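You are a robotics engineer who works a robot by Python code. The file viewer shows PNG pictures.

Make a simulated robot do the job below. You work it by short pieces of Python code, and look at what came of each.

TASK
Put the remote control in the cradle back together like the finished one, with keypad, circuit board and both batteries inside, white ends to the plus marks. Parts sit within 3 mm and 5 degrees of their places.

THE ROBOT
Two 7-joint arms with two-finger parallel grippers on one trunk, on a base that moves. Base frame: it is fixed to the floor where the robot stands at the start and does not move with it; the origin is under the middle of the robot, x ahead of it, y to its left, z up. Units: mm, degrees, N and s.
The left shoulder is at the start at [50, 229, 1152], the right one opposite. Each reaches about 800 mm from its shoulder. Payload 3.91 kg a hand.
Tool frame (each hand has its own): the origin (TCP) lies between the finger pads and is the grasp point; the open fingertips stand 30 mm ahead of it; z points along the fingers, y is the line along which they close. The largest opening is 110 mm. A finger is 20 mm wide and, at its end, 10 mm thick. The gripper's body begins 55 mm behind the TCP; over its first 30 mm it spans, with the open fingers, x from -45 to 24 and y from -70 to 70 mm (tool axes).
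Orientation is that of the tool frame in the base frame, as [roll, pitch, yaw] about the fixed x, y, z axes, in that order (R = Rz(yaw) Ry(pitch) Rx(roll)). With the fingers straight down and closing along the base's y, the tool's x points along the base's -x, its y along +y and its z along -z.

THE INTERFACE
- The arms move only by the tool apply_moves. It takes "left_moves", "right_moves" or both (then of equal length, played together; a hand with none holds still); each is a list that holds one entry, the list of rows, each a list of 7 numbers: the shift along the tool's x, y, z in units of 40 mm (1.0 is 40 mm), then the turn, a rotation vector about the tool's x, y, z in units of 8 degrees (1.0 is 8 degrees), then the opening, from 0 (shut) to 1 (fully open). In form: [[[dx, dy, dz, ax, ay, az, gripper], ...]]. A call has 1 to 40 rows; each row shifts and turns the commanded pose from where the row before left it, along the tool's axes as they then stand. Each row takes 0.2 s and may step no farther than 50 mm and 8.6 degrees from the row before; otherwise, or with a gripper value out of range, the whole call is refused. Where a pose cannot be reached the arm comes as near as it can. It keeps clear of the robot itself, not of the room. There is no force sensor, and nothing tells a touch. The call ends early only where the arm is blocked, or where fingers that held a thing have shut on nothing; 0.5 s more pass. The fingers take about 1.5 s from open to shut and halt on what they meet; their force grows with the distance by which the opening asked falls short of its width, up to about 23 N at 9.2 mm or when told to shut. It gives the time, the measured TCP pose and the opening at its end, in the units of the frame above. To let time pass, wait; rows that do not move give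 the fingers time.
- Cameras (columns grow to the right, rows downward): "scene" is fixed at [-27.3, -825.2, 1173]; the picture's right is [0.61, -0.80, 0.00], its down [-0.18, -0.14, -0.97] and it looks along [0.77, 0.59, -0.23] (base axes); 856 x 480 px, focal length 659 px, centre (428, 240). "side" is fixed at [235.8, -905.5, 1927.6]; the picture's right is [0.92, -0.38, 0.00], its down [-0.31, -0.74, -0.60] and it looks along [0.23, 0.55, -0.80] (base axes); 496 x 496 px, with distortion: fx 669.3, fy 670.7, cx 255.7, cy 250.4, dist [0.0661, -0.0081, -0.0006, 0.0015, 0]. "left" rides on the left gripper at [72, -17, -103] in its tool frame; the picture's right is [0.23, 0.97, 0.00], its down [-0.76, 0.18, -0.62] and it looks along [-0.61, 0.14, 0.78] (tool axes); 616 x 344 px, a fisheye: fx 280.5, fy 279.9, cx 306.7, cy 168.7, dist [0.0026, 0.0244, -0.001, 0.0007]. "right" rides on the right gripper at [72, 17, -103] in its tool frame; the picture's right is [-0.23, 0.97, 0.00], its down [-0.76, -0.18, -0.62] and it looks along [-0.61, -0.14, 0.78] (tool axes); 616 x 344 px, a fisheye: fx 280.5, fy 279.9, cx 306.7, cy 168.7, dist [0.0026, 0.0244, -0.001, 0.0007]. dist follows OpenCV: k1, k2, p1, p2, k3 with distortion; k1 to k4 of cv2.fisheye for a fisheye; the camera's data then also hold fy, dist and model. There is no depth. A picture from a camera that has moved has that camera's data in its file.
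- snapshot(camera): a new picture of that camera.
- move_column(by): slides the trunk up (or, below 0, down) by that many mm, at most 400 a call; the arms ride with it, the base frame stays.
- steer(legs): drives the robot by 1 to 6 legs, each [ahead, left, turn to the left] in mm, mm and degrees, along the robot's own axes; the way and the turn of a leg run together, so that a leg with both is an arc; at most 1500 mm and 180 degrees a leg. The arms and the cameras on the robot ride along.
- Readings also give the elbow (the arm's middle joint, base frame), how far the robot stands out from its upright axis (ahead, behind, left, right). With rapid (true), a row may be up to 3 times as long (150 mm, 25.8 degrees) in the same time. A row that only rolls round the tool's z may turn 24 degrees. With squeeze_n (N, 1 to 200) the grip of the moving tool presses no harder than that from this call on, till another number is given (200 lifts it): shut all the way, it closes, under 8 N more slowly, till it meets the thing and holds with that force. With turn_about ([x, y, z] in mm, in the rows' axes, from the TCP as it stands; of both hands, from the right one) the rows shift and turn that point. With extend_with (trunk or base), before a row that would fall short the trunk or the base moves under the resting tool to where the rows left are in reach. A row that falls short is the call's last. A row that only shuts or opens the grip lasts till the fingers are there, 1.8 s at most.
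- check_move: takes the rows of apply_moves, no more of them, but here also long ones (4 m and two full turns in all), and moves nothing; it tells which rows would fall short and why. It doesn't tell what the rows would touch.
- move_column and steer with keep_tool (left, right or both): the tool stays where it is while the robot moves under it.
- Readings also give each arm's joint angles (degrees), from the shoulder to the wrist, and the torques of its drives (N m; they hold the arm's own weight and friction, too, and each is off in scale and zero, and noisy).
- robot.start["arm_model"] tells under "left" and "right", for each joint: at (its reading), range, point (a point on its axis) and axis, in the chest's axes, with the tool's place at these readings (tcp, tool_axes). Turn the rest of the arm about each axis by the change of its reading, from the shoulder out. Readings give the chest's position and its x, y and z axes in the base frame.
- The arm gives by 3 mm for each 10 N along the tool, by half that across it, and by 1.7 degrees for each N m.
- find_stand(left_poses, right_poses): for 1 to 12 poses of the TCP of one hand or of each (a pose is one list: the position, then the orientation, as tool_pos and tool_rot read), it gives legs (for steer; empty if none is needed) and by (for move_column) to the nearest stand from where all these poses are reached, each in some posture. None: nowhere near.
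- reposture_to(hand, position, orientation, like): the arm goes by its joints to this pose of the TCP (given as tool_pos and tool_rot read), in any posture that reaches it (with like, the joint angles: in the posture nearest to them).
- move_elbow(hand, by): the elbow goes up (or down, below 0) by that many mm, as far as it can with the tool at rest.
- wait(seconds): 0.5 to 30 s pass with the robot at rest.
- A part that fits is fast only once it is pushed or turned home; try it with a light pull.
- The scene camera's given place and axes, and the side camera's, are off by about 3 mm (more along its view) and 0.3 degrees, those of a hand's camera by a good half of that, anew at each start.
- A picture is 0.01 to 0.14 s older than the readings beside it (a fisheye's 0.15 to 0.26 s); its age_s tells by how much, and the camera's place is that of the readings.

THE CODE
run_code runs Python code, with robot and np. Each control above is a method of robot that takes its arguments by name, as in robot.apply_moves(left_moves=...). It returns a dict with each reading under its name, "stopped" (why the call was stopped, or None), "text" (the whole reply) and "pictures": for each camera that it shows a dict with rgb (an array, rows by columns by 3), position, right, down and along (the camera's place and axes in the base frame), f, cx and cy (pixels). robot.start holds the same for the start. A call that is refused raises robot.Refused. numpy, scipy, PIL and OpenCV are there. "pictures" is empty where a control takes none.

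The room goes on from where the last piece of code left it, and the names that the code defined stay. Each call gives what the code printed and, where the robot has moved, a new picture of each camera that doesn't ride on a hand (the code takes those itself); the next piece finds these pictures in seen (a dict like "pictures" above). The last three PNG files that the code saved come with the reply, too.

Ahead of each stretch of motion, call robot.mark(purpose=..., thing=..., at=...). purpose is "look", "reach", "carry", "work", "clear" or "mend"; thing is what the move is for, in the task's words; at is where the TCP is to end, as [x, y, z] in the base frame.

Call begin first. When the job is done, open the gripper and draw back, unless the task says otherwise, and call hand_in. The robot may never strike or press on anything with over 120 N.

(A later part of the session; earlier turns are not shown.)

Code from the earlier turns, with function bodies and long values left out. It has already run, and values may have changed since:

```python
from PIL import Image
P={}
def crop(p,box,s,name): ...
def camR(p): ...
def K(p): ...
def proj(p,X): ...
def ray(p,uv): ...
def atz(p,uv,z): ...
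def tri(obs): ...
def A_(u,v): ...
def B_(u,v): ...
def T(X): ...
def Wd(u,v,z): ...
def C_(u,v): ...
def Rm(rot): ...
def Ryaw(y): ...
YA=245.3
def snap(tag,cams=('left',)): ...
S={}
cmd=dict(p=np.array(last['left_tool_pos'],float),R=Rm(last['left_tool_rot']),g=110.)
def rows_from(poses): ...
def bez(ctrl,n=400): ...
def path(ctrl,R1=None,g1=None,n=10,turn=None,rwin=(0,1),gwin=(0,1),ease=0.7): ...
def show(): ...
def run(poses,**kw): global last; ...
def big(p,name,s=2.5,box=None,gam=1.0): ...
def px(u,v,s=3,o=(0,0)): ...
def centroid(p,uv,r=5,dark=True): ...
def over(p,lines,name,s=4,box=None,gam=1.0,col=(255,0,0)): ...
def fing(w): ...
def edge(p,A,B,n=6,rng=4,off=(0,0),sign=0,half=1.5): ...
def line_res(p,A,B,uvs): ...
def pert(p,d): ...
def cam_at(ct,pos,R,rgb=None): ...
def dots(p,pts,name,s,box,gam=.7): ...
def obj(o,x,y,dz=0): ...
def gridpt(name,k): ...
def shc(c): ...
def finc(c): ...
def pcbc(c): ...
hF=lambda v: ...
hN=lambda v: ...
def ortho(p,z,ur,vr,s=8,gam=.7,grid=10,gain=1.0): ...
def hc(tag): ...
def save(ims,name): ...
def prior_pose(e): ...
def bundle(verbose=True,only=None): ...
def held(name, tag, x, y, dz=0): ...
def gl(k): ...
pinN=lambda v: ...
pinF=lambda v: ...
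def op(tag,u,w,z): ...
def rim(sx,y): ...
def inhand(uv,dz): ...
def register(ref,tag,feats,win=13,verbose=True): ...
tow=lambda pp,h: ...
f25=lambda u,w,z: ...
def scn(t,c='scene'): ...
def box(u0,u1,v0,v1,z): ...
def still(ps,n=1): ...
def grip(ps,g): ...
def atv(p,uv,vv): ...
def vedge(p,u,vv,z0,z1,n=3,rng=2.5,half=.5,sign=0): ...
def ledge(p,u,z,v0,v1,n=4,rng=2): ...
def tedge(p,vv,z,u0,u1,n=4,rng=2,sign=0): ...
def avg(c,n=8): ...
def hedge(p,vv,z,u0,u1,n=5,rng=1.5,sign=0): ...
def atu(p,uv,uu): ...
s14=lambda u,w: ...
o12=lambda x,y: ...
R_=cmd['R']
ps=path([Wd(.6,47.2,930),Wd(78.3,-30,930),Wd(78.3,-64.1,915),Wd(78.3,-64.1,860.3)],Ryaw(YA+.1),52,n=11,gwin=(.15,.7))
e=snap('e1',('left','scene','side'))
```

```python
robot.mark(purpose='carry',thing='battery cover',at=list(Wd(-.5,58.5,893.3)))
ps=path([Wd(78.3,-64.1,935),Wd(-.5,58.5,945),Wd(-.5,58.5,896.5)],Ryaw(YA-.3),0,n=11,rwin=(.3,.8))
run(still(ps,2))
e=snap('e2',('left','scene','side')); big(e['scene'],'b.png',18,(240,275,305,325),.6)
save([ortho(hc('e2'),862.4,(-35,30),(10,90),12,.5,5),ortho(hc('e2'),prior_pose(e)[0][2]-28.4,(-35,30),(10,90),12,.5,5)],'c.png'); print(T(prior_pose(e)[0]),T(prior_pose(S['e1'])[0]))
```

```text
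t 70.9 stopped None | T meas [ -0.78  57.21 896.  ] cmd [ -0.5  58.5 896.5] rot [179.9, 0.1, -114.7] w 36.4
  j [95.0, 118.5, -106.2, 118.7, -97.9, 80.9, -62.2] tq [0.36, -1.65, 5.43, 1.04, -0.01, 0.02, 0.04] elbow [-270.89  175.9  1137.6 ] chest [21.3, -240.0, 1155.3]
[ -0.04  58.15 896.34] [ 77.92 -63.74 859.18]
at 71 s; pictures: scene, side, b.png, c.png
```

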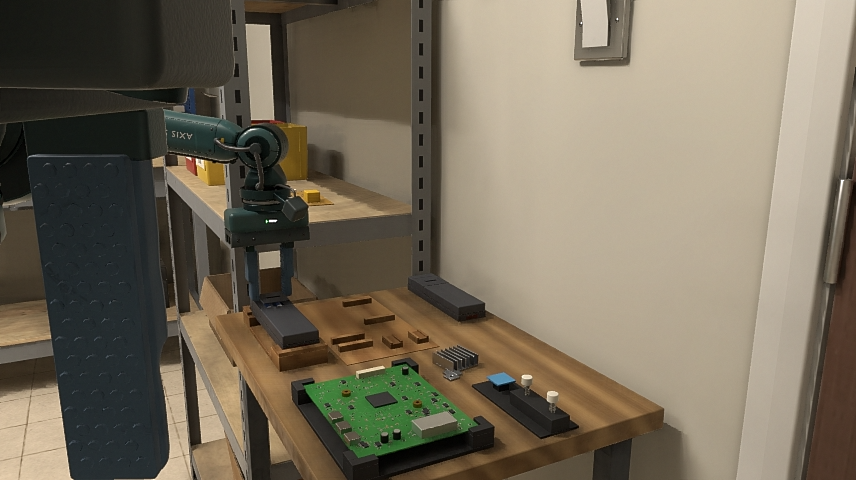

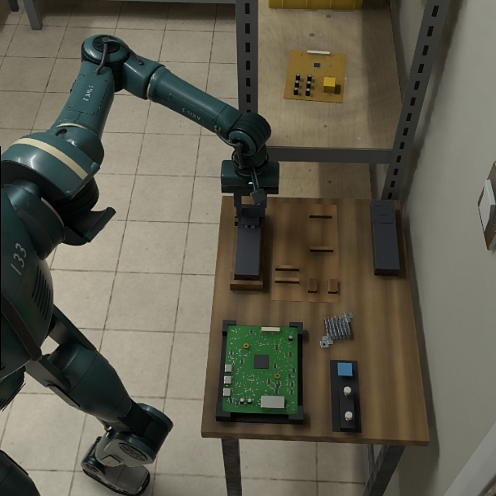

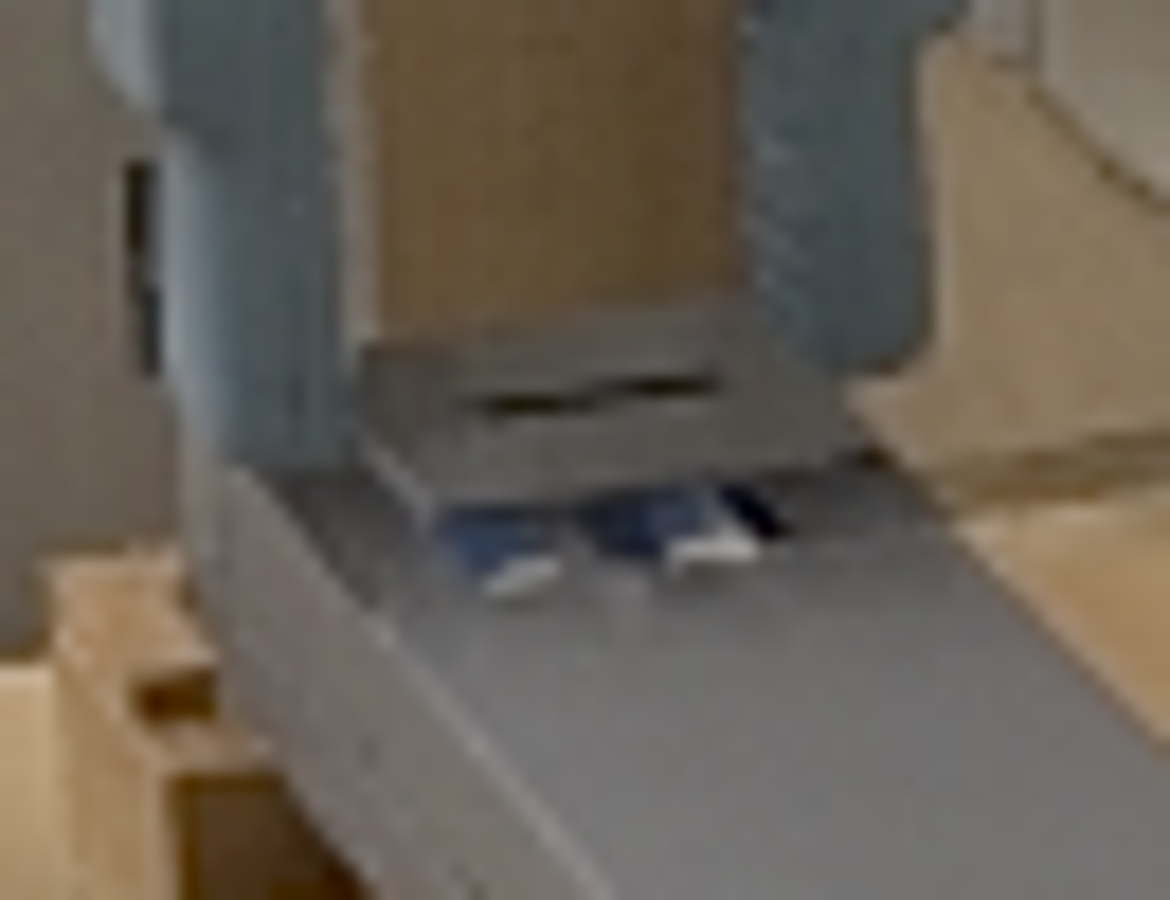

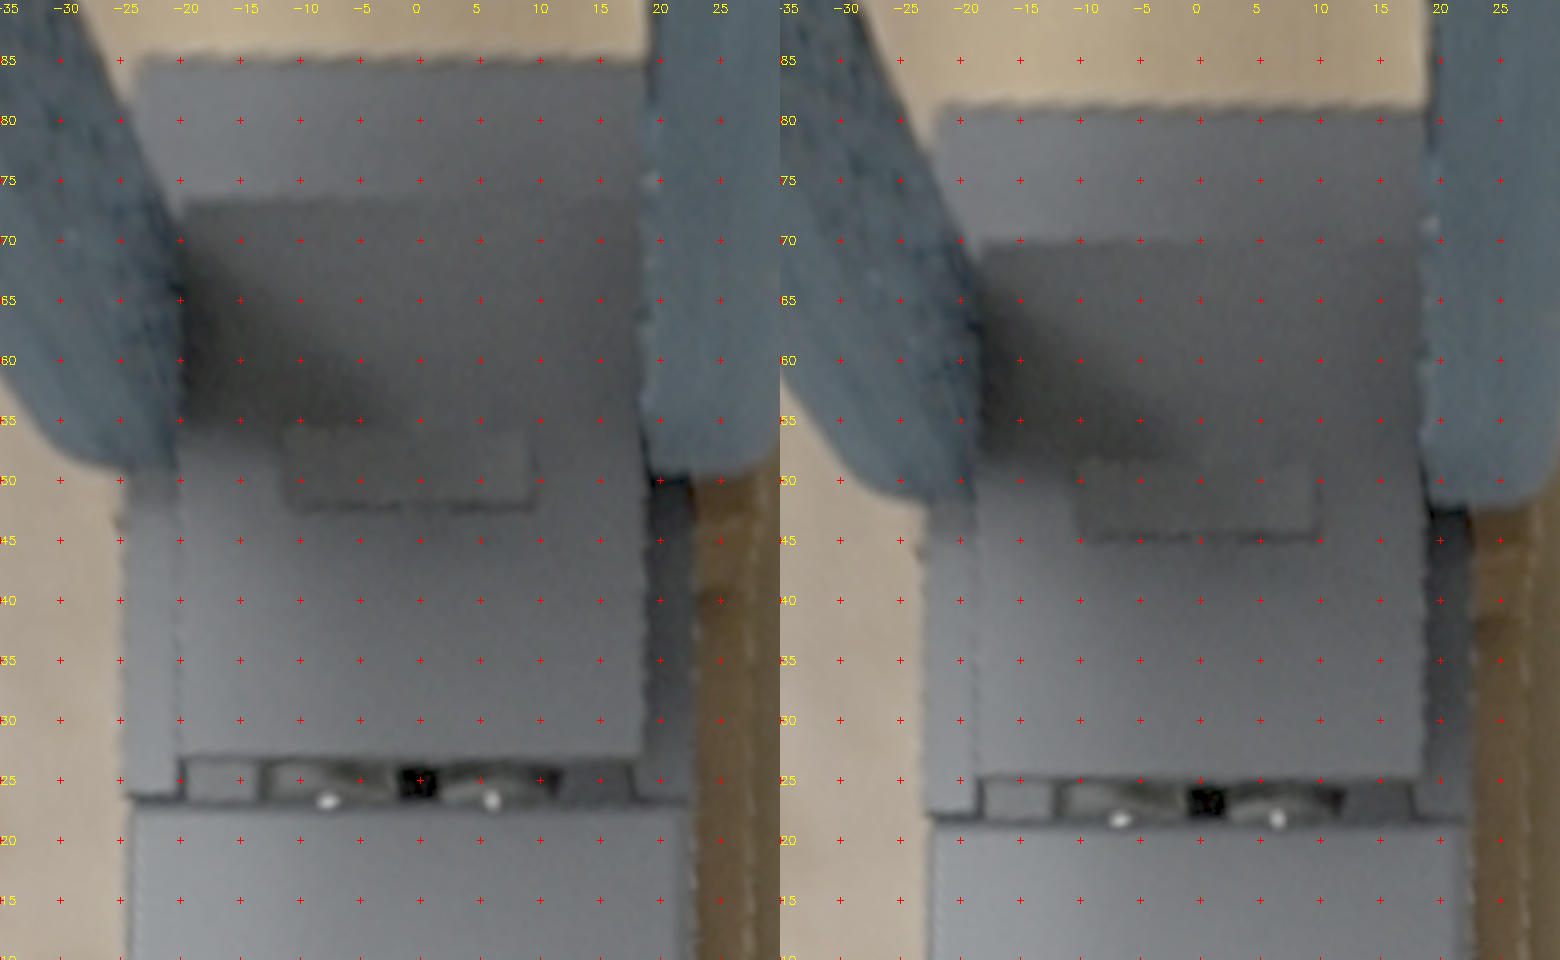

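```python
robot.mark(purpose='carry',thing='battery cover',at=list(Wd(-1.5,57.4,893.5)))
run(still(path([Wd(-1.5,57.4,896),Wd(-1.5,57.4,893.5)],Ryaw(YA-.55),0,n=3),2))
e=snap('e3',('left','scene','side'))
save([ortho(hc('e3'),862.4,(-35,30),(10,90),12,.5,5),ortho(hc('e3'),prior_pose(e)[0][2]-28.2,(-35,30),(10,90),12,.5,5)],'c.png'); print(T(prior_pose(e)[0]))
```

```text
t 72.0 stopped None | T meas [ -0.27  56.34 893.2 ] cmd [ -1.5  57.4 893.5] rot [179.9, 0.1, -115.3] w 36.4
  j [94.8, 118.3, -106.7, 118.8, -98.1, 80.4, -62.5] tq [0.48, -0.86, 5.37, 1.08, 0.0, -0.06, 0.01] elbow [-269.35  177.82 1136.6 ] chest [21.3, -240.0, 1155.3]
[ -0.82  57.   893.16]
at 72 s; pictures: scene, side, c.png
```

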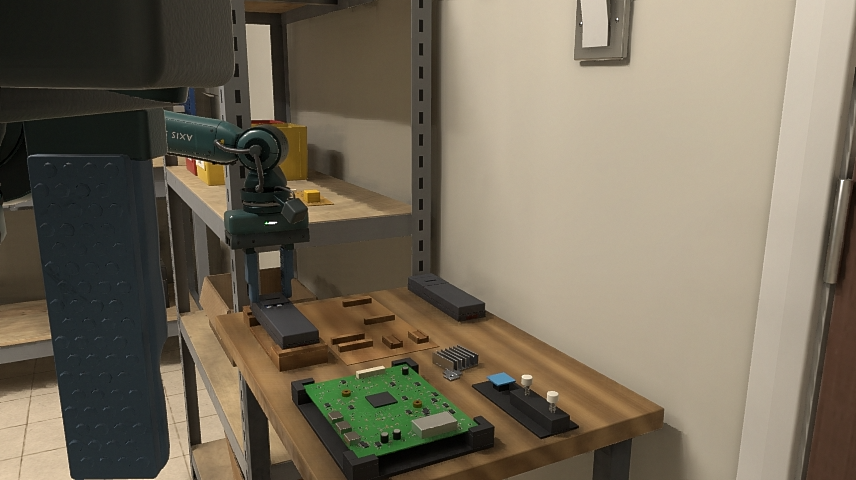

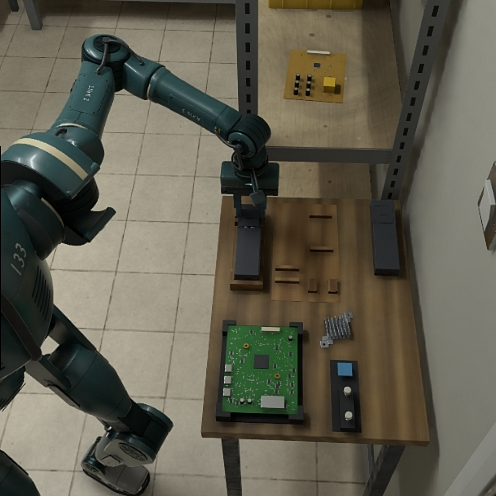

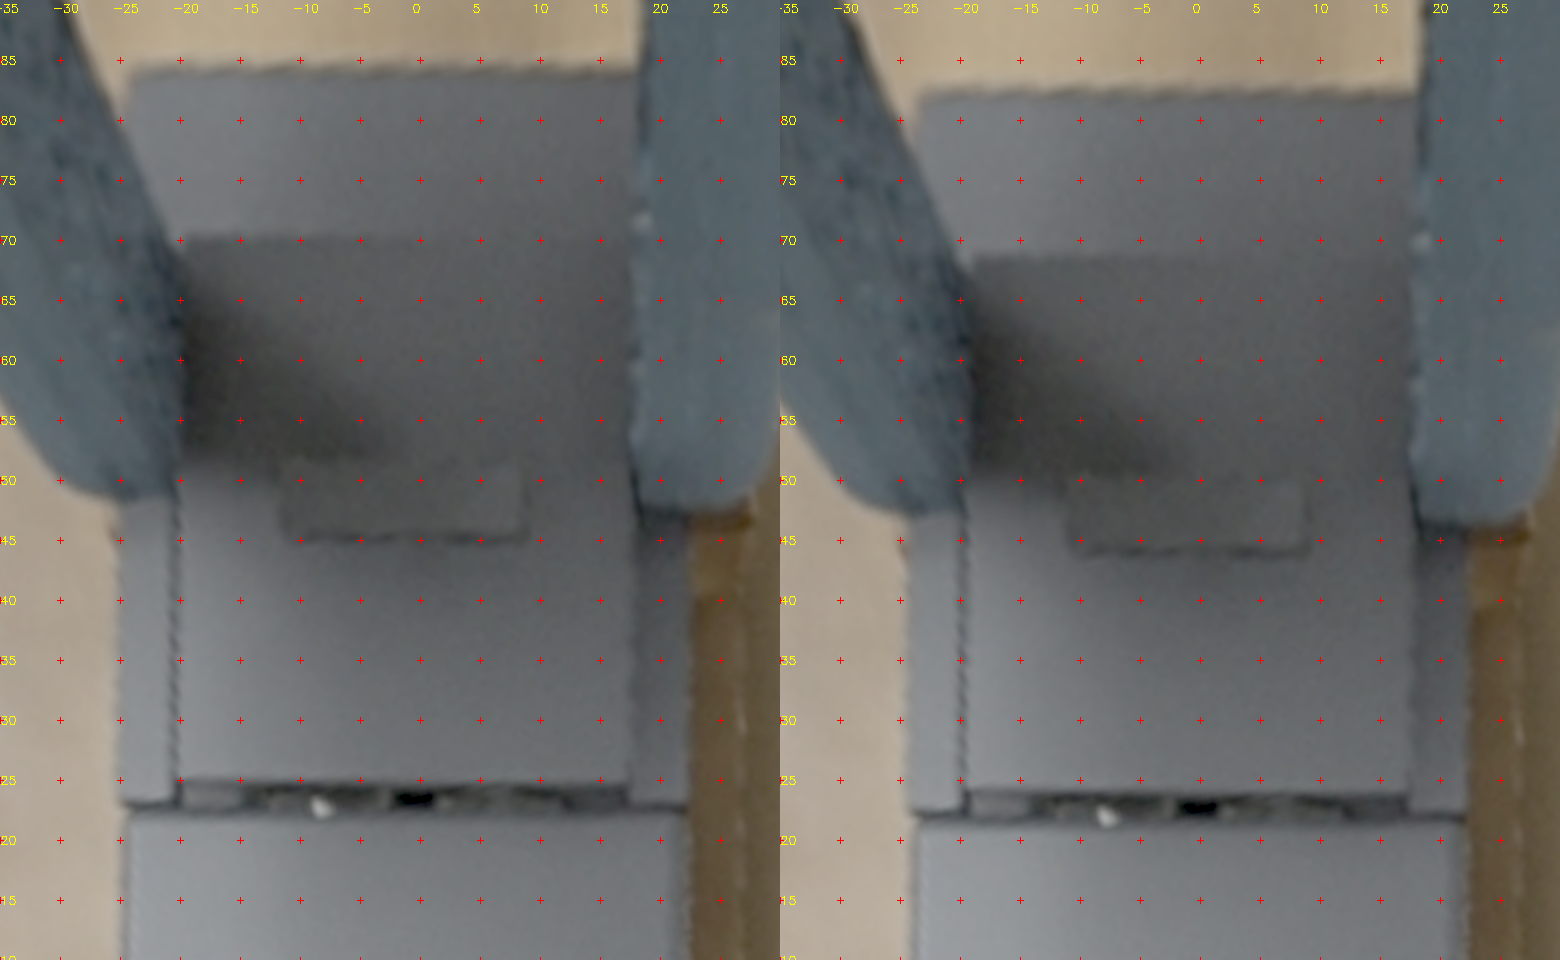

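```python
run(grip(still(path([Wd(-2.0,56.85,893.4)],None,0,n=1)),46))
e=snap('e4',('left','scene','side')); big(e['scene'],'b.png',18,(240,275,305,325),.6)
save([ortho(hc('e4'),862.4,(-35,30),(10,90),12,.5,5)],'c.png'); print(T(prior_pose(e)[0]))
```

```text
t 72.9 stopped None | T meas [ -2.29  56.18 893.4 ] cmd [ -2.    56.85 893.4 ] rot [179.9, 0.1, -115.3] w 45.4
  j [94.7, 118.6, -106.7, 119.1, -98.2, 80.2, -62.4] tq [0.02, -0.92, 5.29, 1.21, 0.0, -0.04, 0.01] elbow [-272.28  179.88 1136.6 ] chest [21.3, -240.0, 1155.3]
[ -2.21  56.5  893.3 ]
at 73 s; pictures: scene, side, b.png, c.png
```

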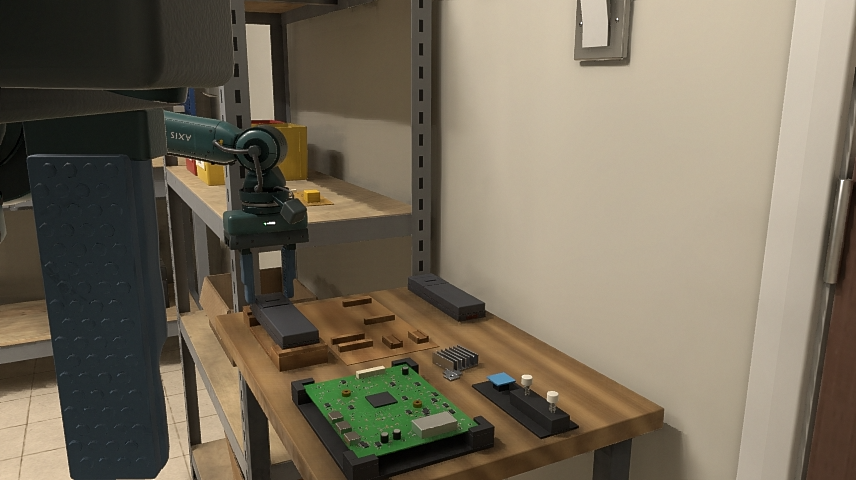

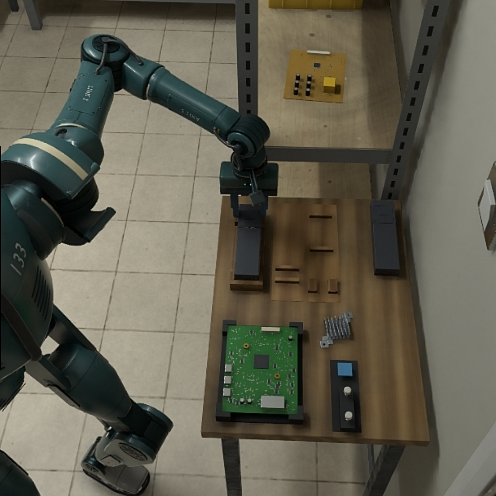

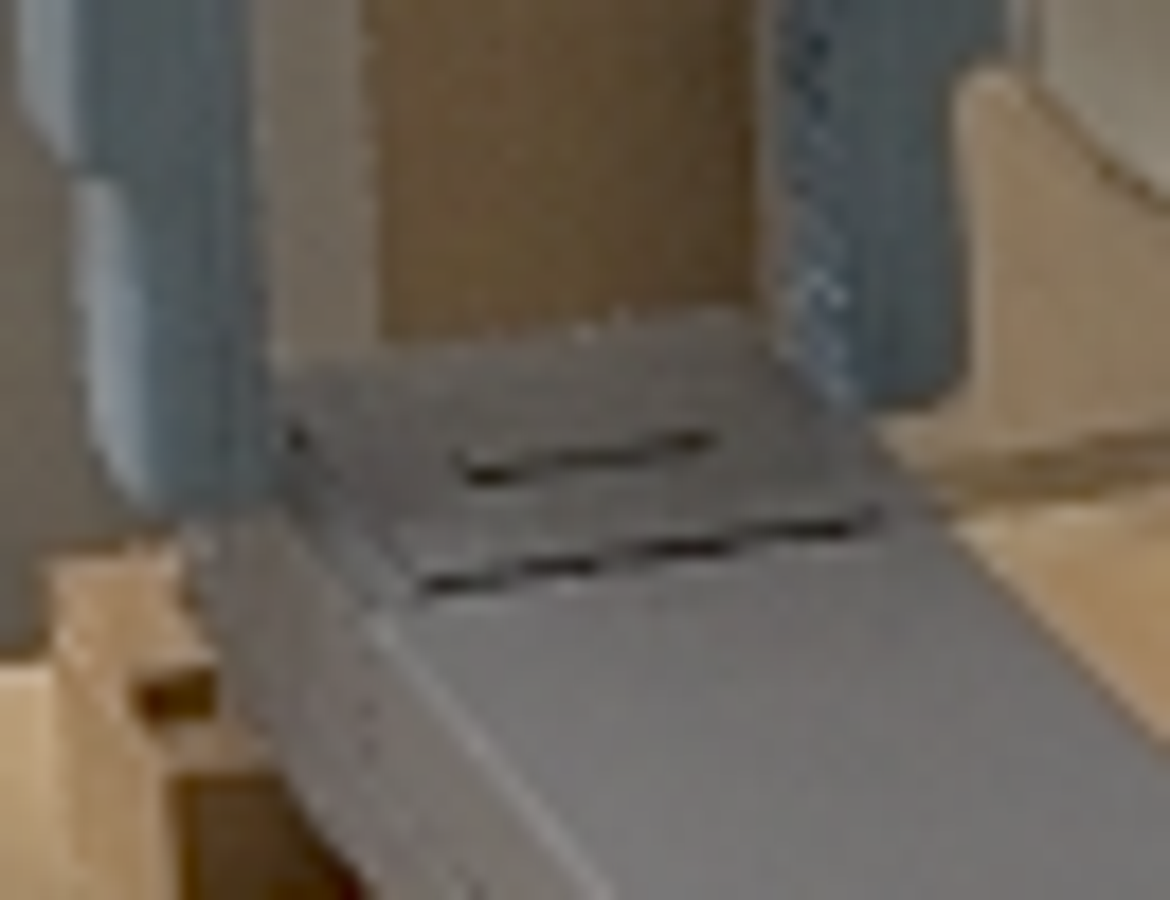

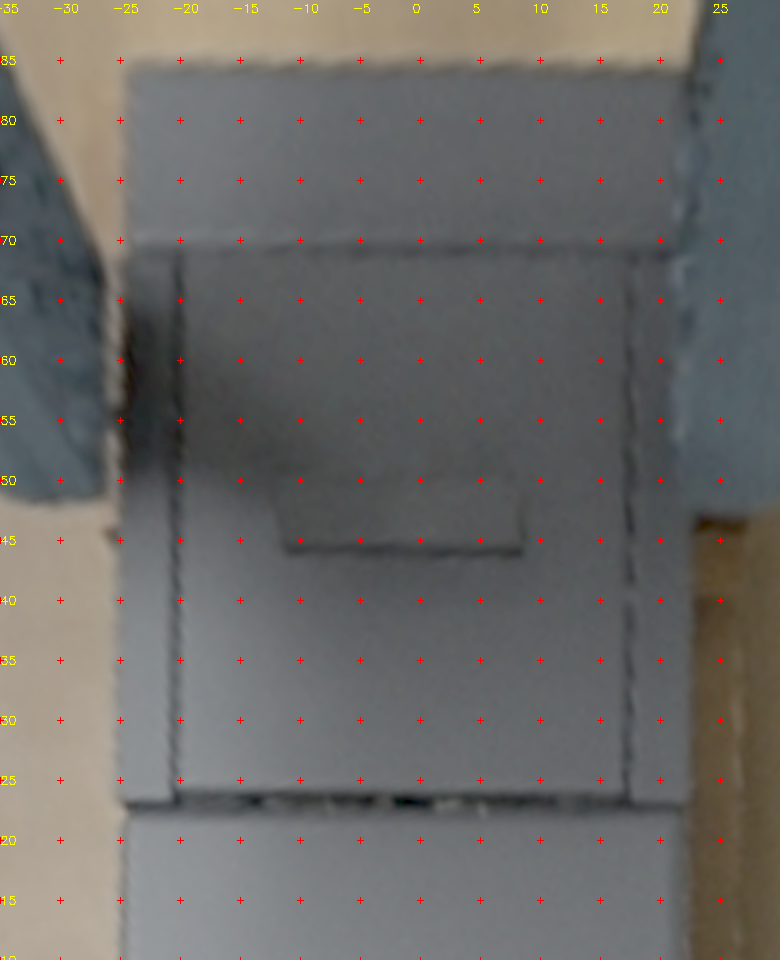

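```python
robot.mark(purpose='work',thing='battery cover',at=list(Wd(-1.7,46.8,893.5)))
R_=cmd['R']
ps=[(Wd(-2,55.5,898),R_,40),(Wd(-1.9,52,900.5),R_,26),(Wd(-1.8,48.5,900.5),R_,12),(Wd(-1.7,46.8,899),R_,0),(Wd(-1.7,46.8,897),R_,0)]+[(Wd(-1.7,46.8,z),R_,0) for z in (895,892.5,890,887.5,885.8)]
run(still(ps,2),squeeze_n=20)
e=snap('e5',('left','scene','side')); big(e['scene'],'b.png',18,(240,275,305,325),.6); e['contact']=True
save([ortho(hc('e5'),862.4,(-35,30),(10,90),12,.5,5)],'c.png'); print(T(prior_pose(e)[0]))
```

```text
t 75.4 stopped None | T meas [ -1.76  46.19 895.3 ] cmd [ -1.7  46.8 885.8] rot [-179.6, 0.3, -115.2] w 0.0
  j [94.5, 117.7, -106.3, 120.4, -98.4, 80.5, -60.3] tq [-2.23, -1.87, -0.11, 0.68, 0.17, -0.82, 0.01] elbow [-267.36  178.29 1136.4 ] chest [19.5, -239.0, 1150.5]
[ -2.15  46.41 895.03]
at 75 s; pictures: scene, side, b.png, c.png
```

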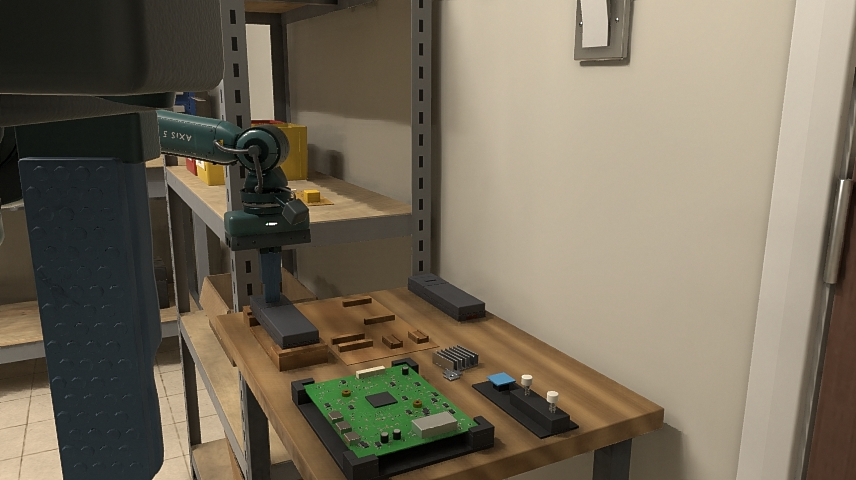

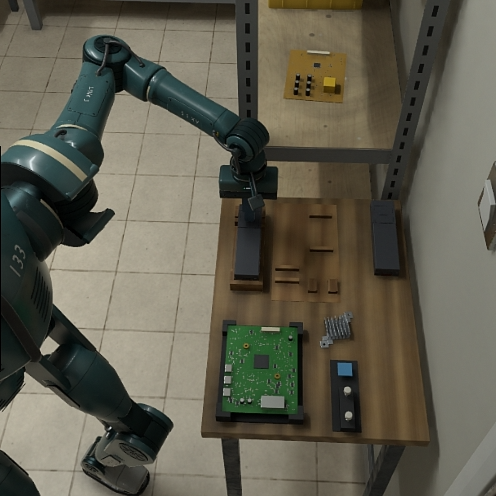

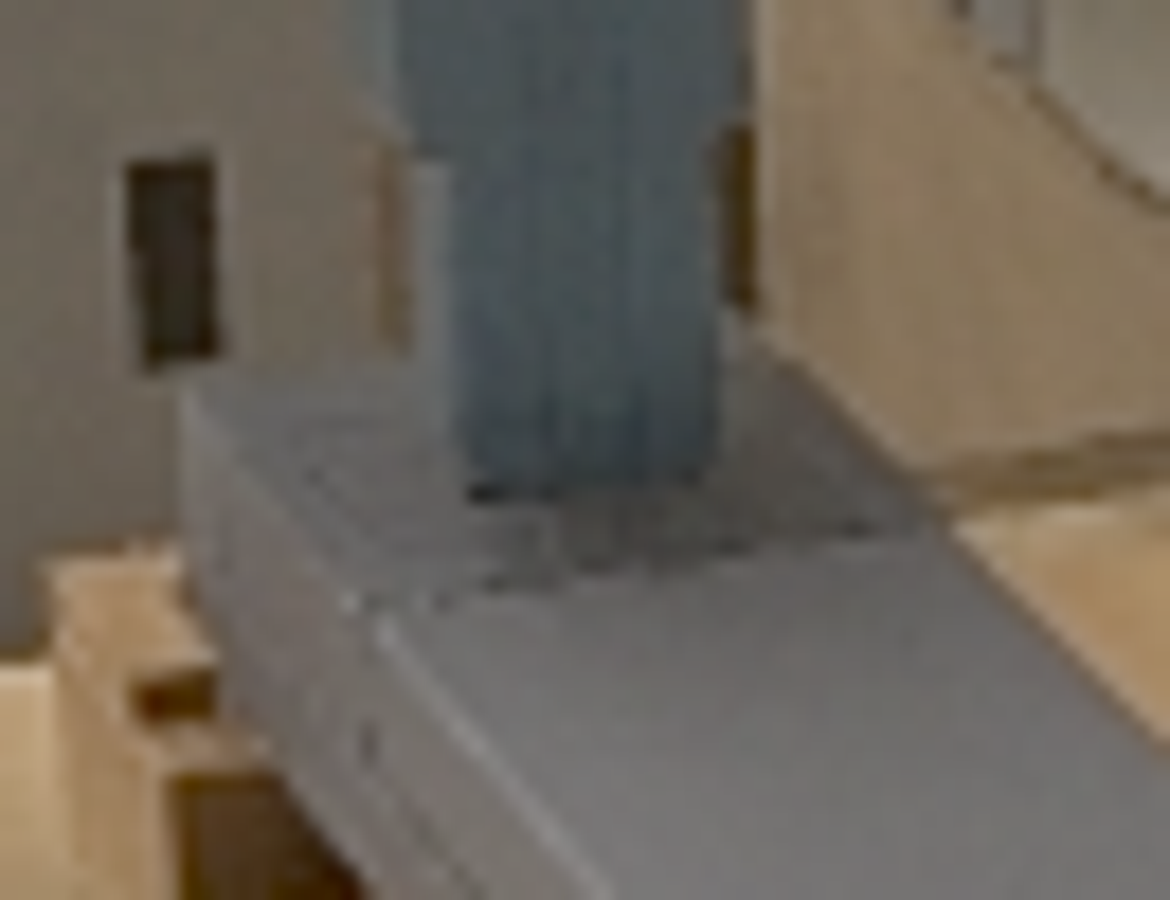

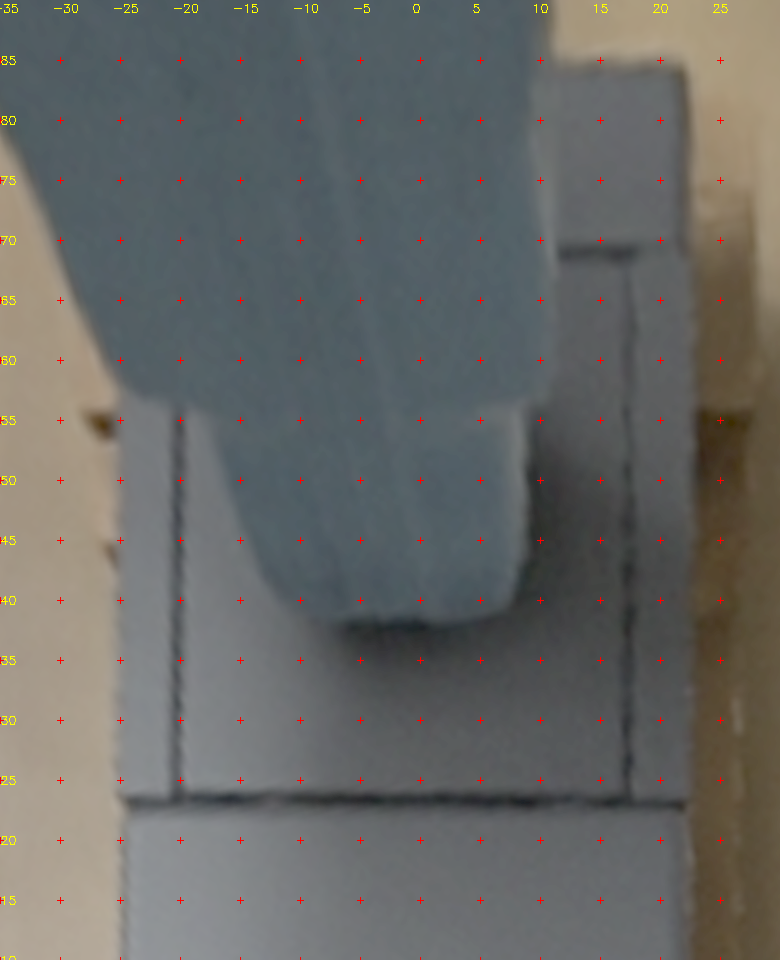

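```python
robot.mark(purpose='clear',thing='remote control',at=list(Wd(-5,-20,985)))
ps=path([Wd(-1.7,46.8,940),Wd(-5,-20,985)],None,110,n=9,gwin=(.25,1))
run(still(ps,3),squeeze_n=200)
e=snap('f',('left','scene','side'))
im=(255*(e['scene']['rgb']/255.)**.55).astype(np.uint8)
Image.fromarray(np.hstack([np.array(Image.fromarray(im).crop(b).resize((950,750),Image.BICUBIC)) for b in ((238,285,333,360),(400,260,495,335))])).save('a.png')
save([ortho(hc('f'),862.4,(-40,35),(-85,100),6,.5,10),ortho(hc('k1'),845.3,(240,315),(-50,135),6,.5,10,gain=1.5)],'b.png')
d=np.abs(e['side']['rgb'].astype(float)-P['side']['rgb']).max(2); Image.fromarray(np.hstack([P['side']['rgb'][180:450,190:440],e['side']['rgb'][180:450,190:440]])).resize((1500,810),Image.BICUBIC).save('c.png')
p=scn('f'); print('near top',hedge(p,-93.5,862,-20,18,rng=2).mean(),'far top',hedge(p,85.5,862,2,18).mean())
for t in ('e4','e5','f'):
    g=S[t]['scene']['rgb'].astype(float).mean(2); print(t,g[297:311,267:279].mean(1).round(0))
```

```text
t 77.9 stopped None | T meas [ -4.18 -21.07 984.3 ] cmd [ -5. -20. 985.] rot [-179.9, 0.0, -115.2] w 109.7
  j [98.8, 111.2, -91.8, 128.9, -88.4, 97.1, -46.0] tq [1.69, -1.26, 4.82, 0.01, 0.0, -0.09, -0.05] elbow [-230.78  176.29 1137.1 ] chest [20.1, -239.0, 1153.7]
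near top 861.9454180018098 far top 862.3174811969977
e4 [41. 41. 35. 26. 34. 43. 43. 46. 36. 32. 53. 60. 62. 63.]
e5 [28. 25. 25. 24. 21. 23. 30. 31. 32. 35. 44. 53. 56. 58.]
f [63. 63. 63. 52. 33. 57. 62. 62. 61. 56. 60. 65. 65. 65.]
at 78 s; pictures: scene, side, a.png, b.png, c.png
```

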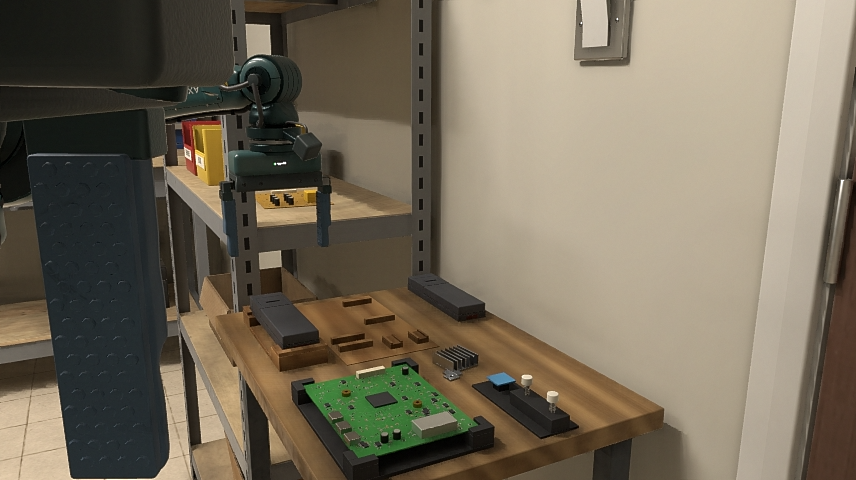

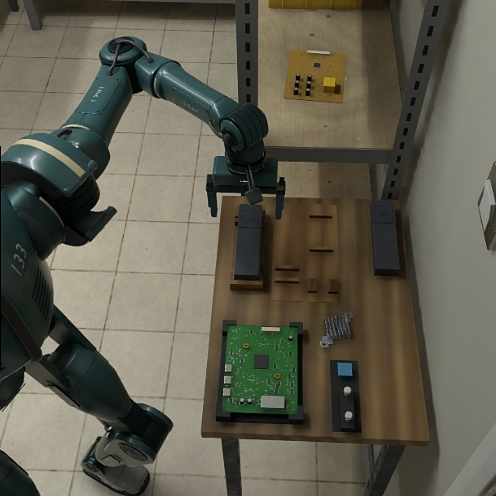

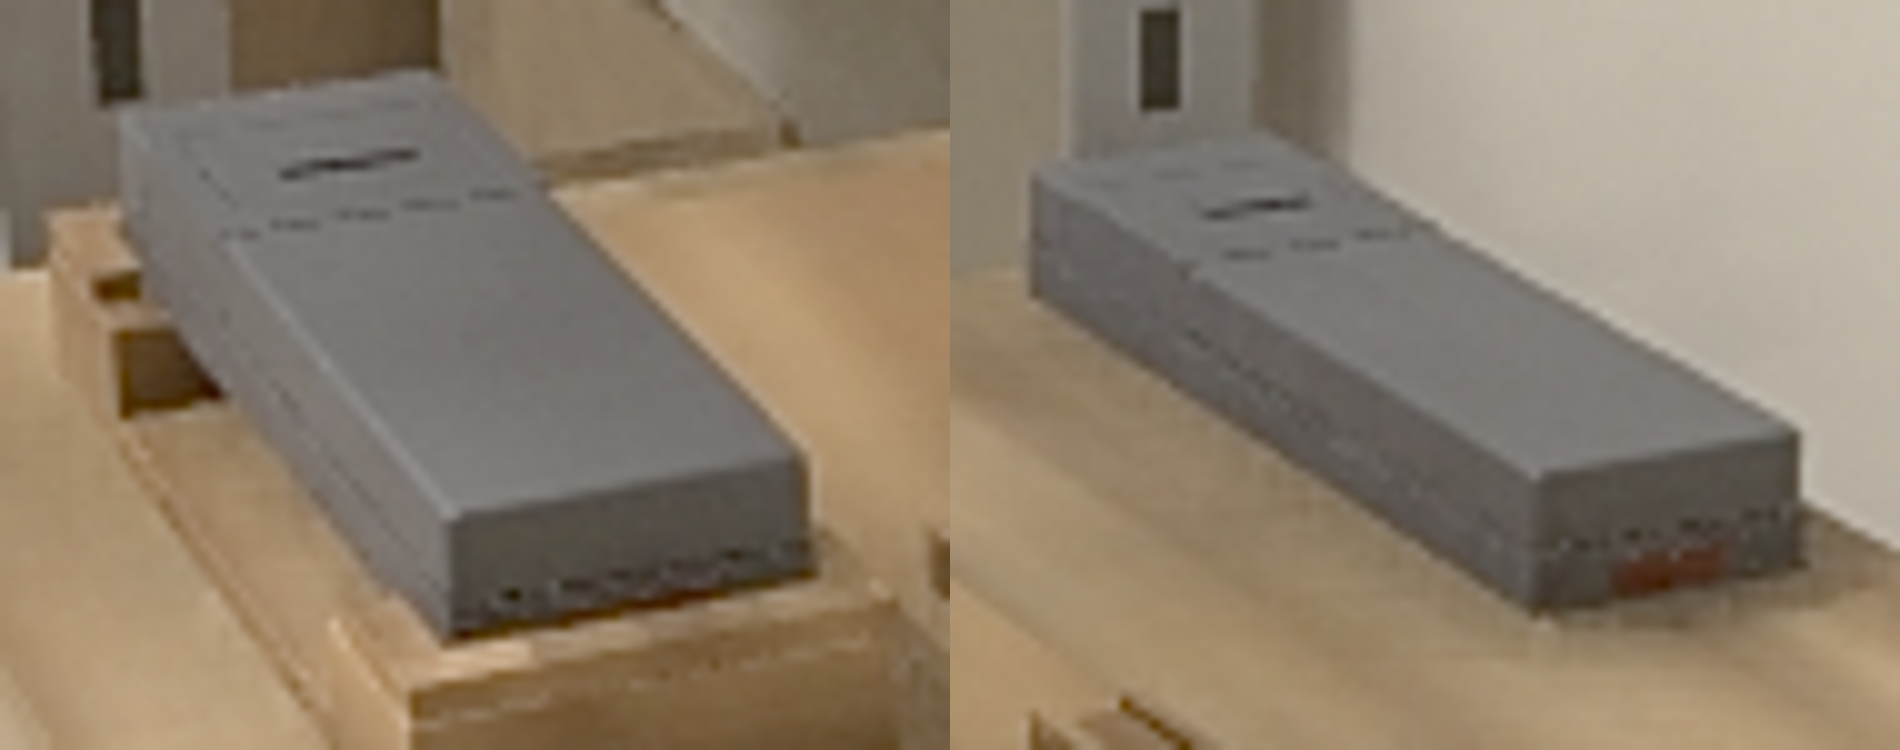

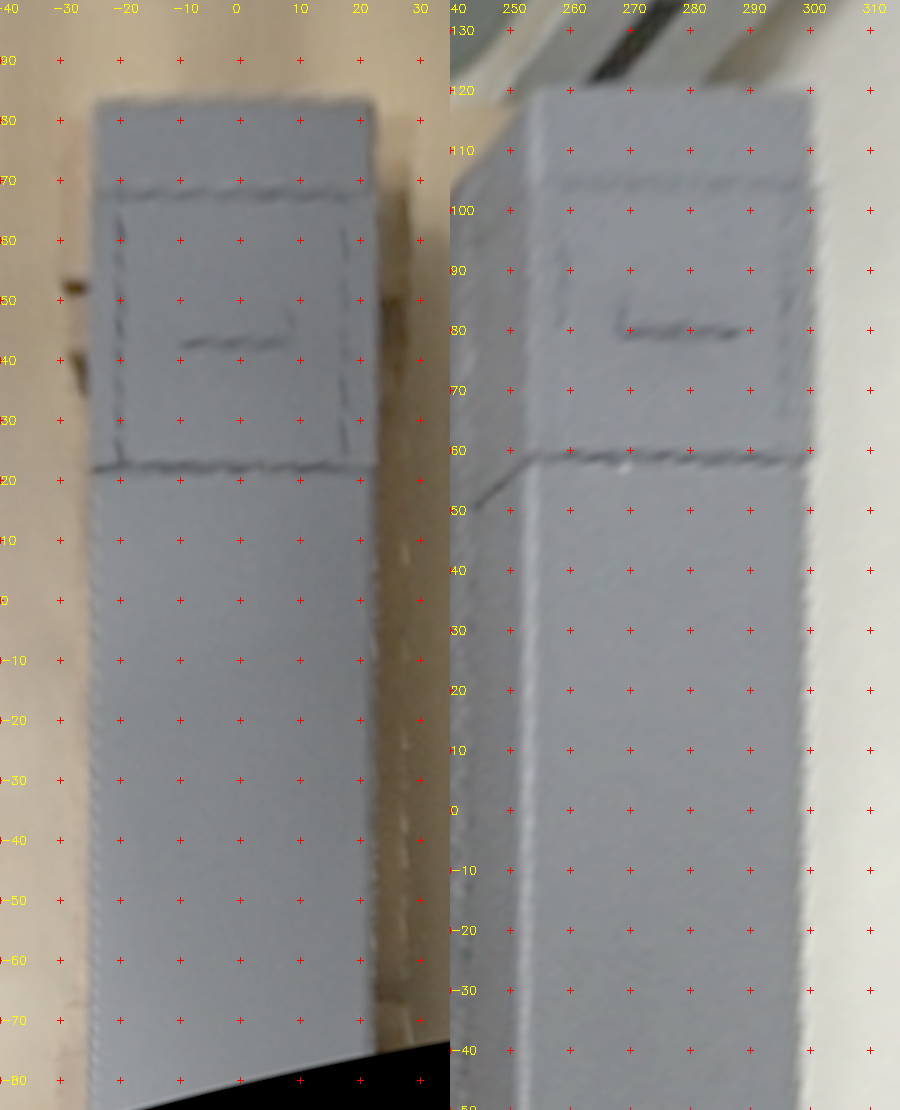

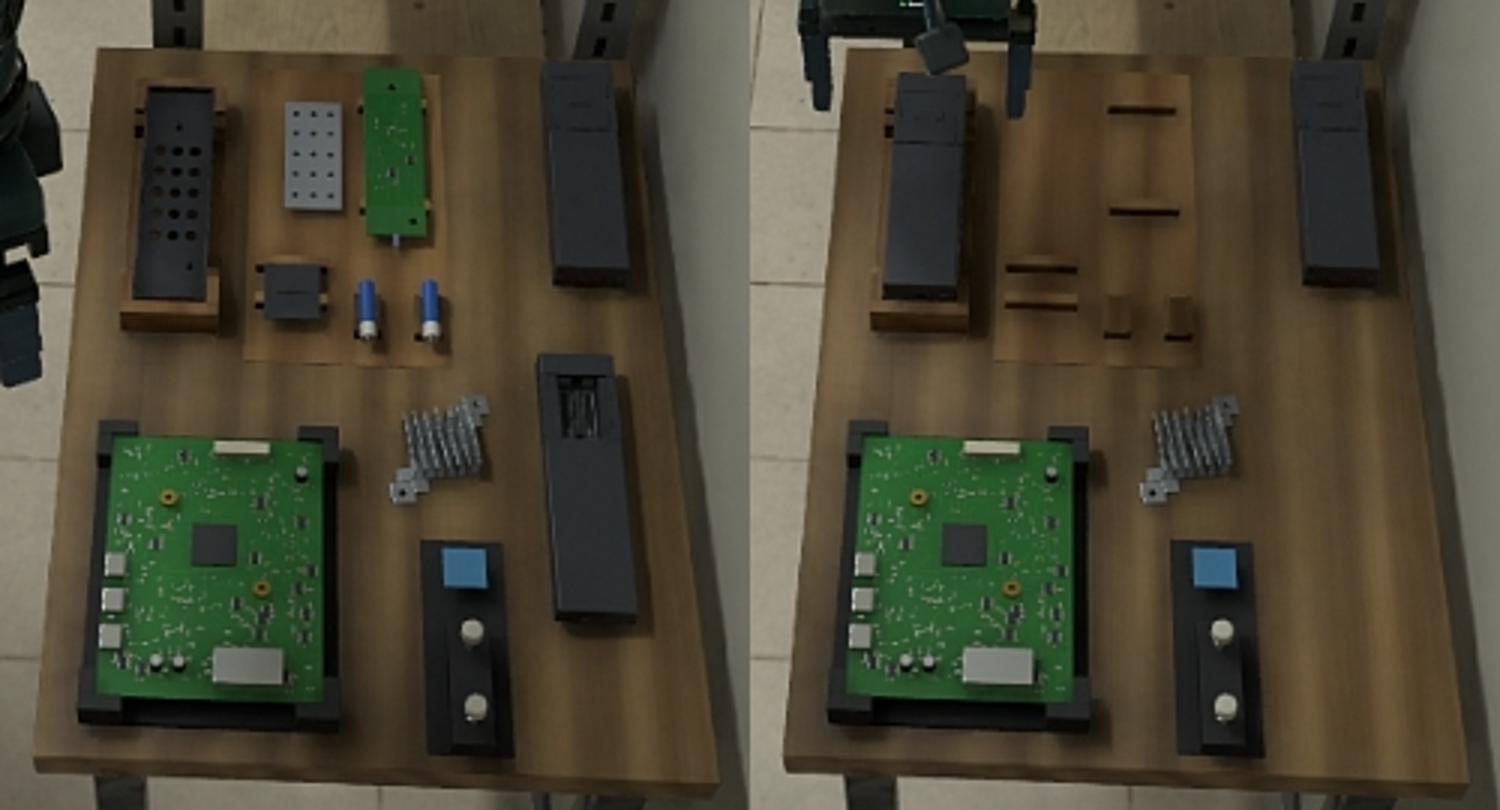

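Request:
hand_in()

```text
Handed in.
```

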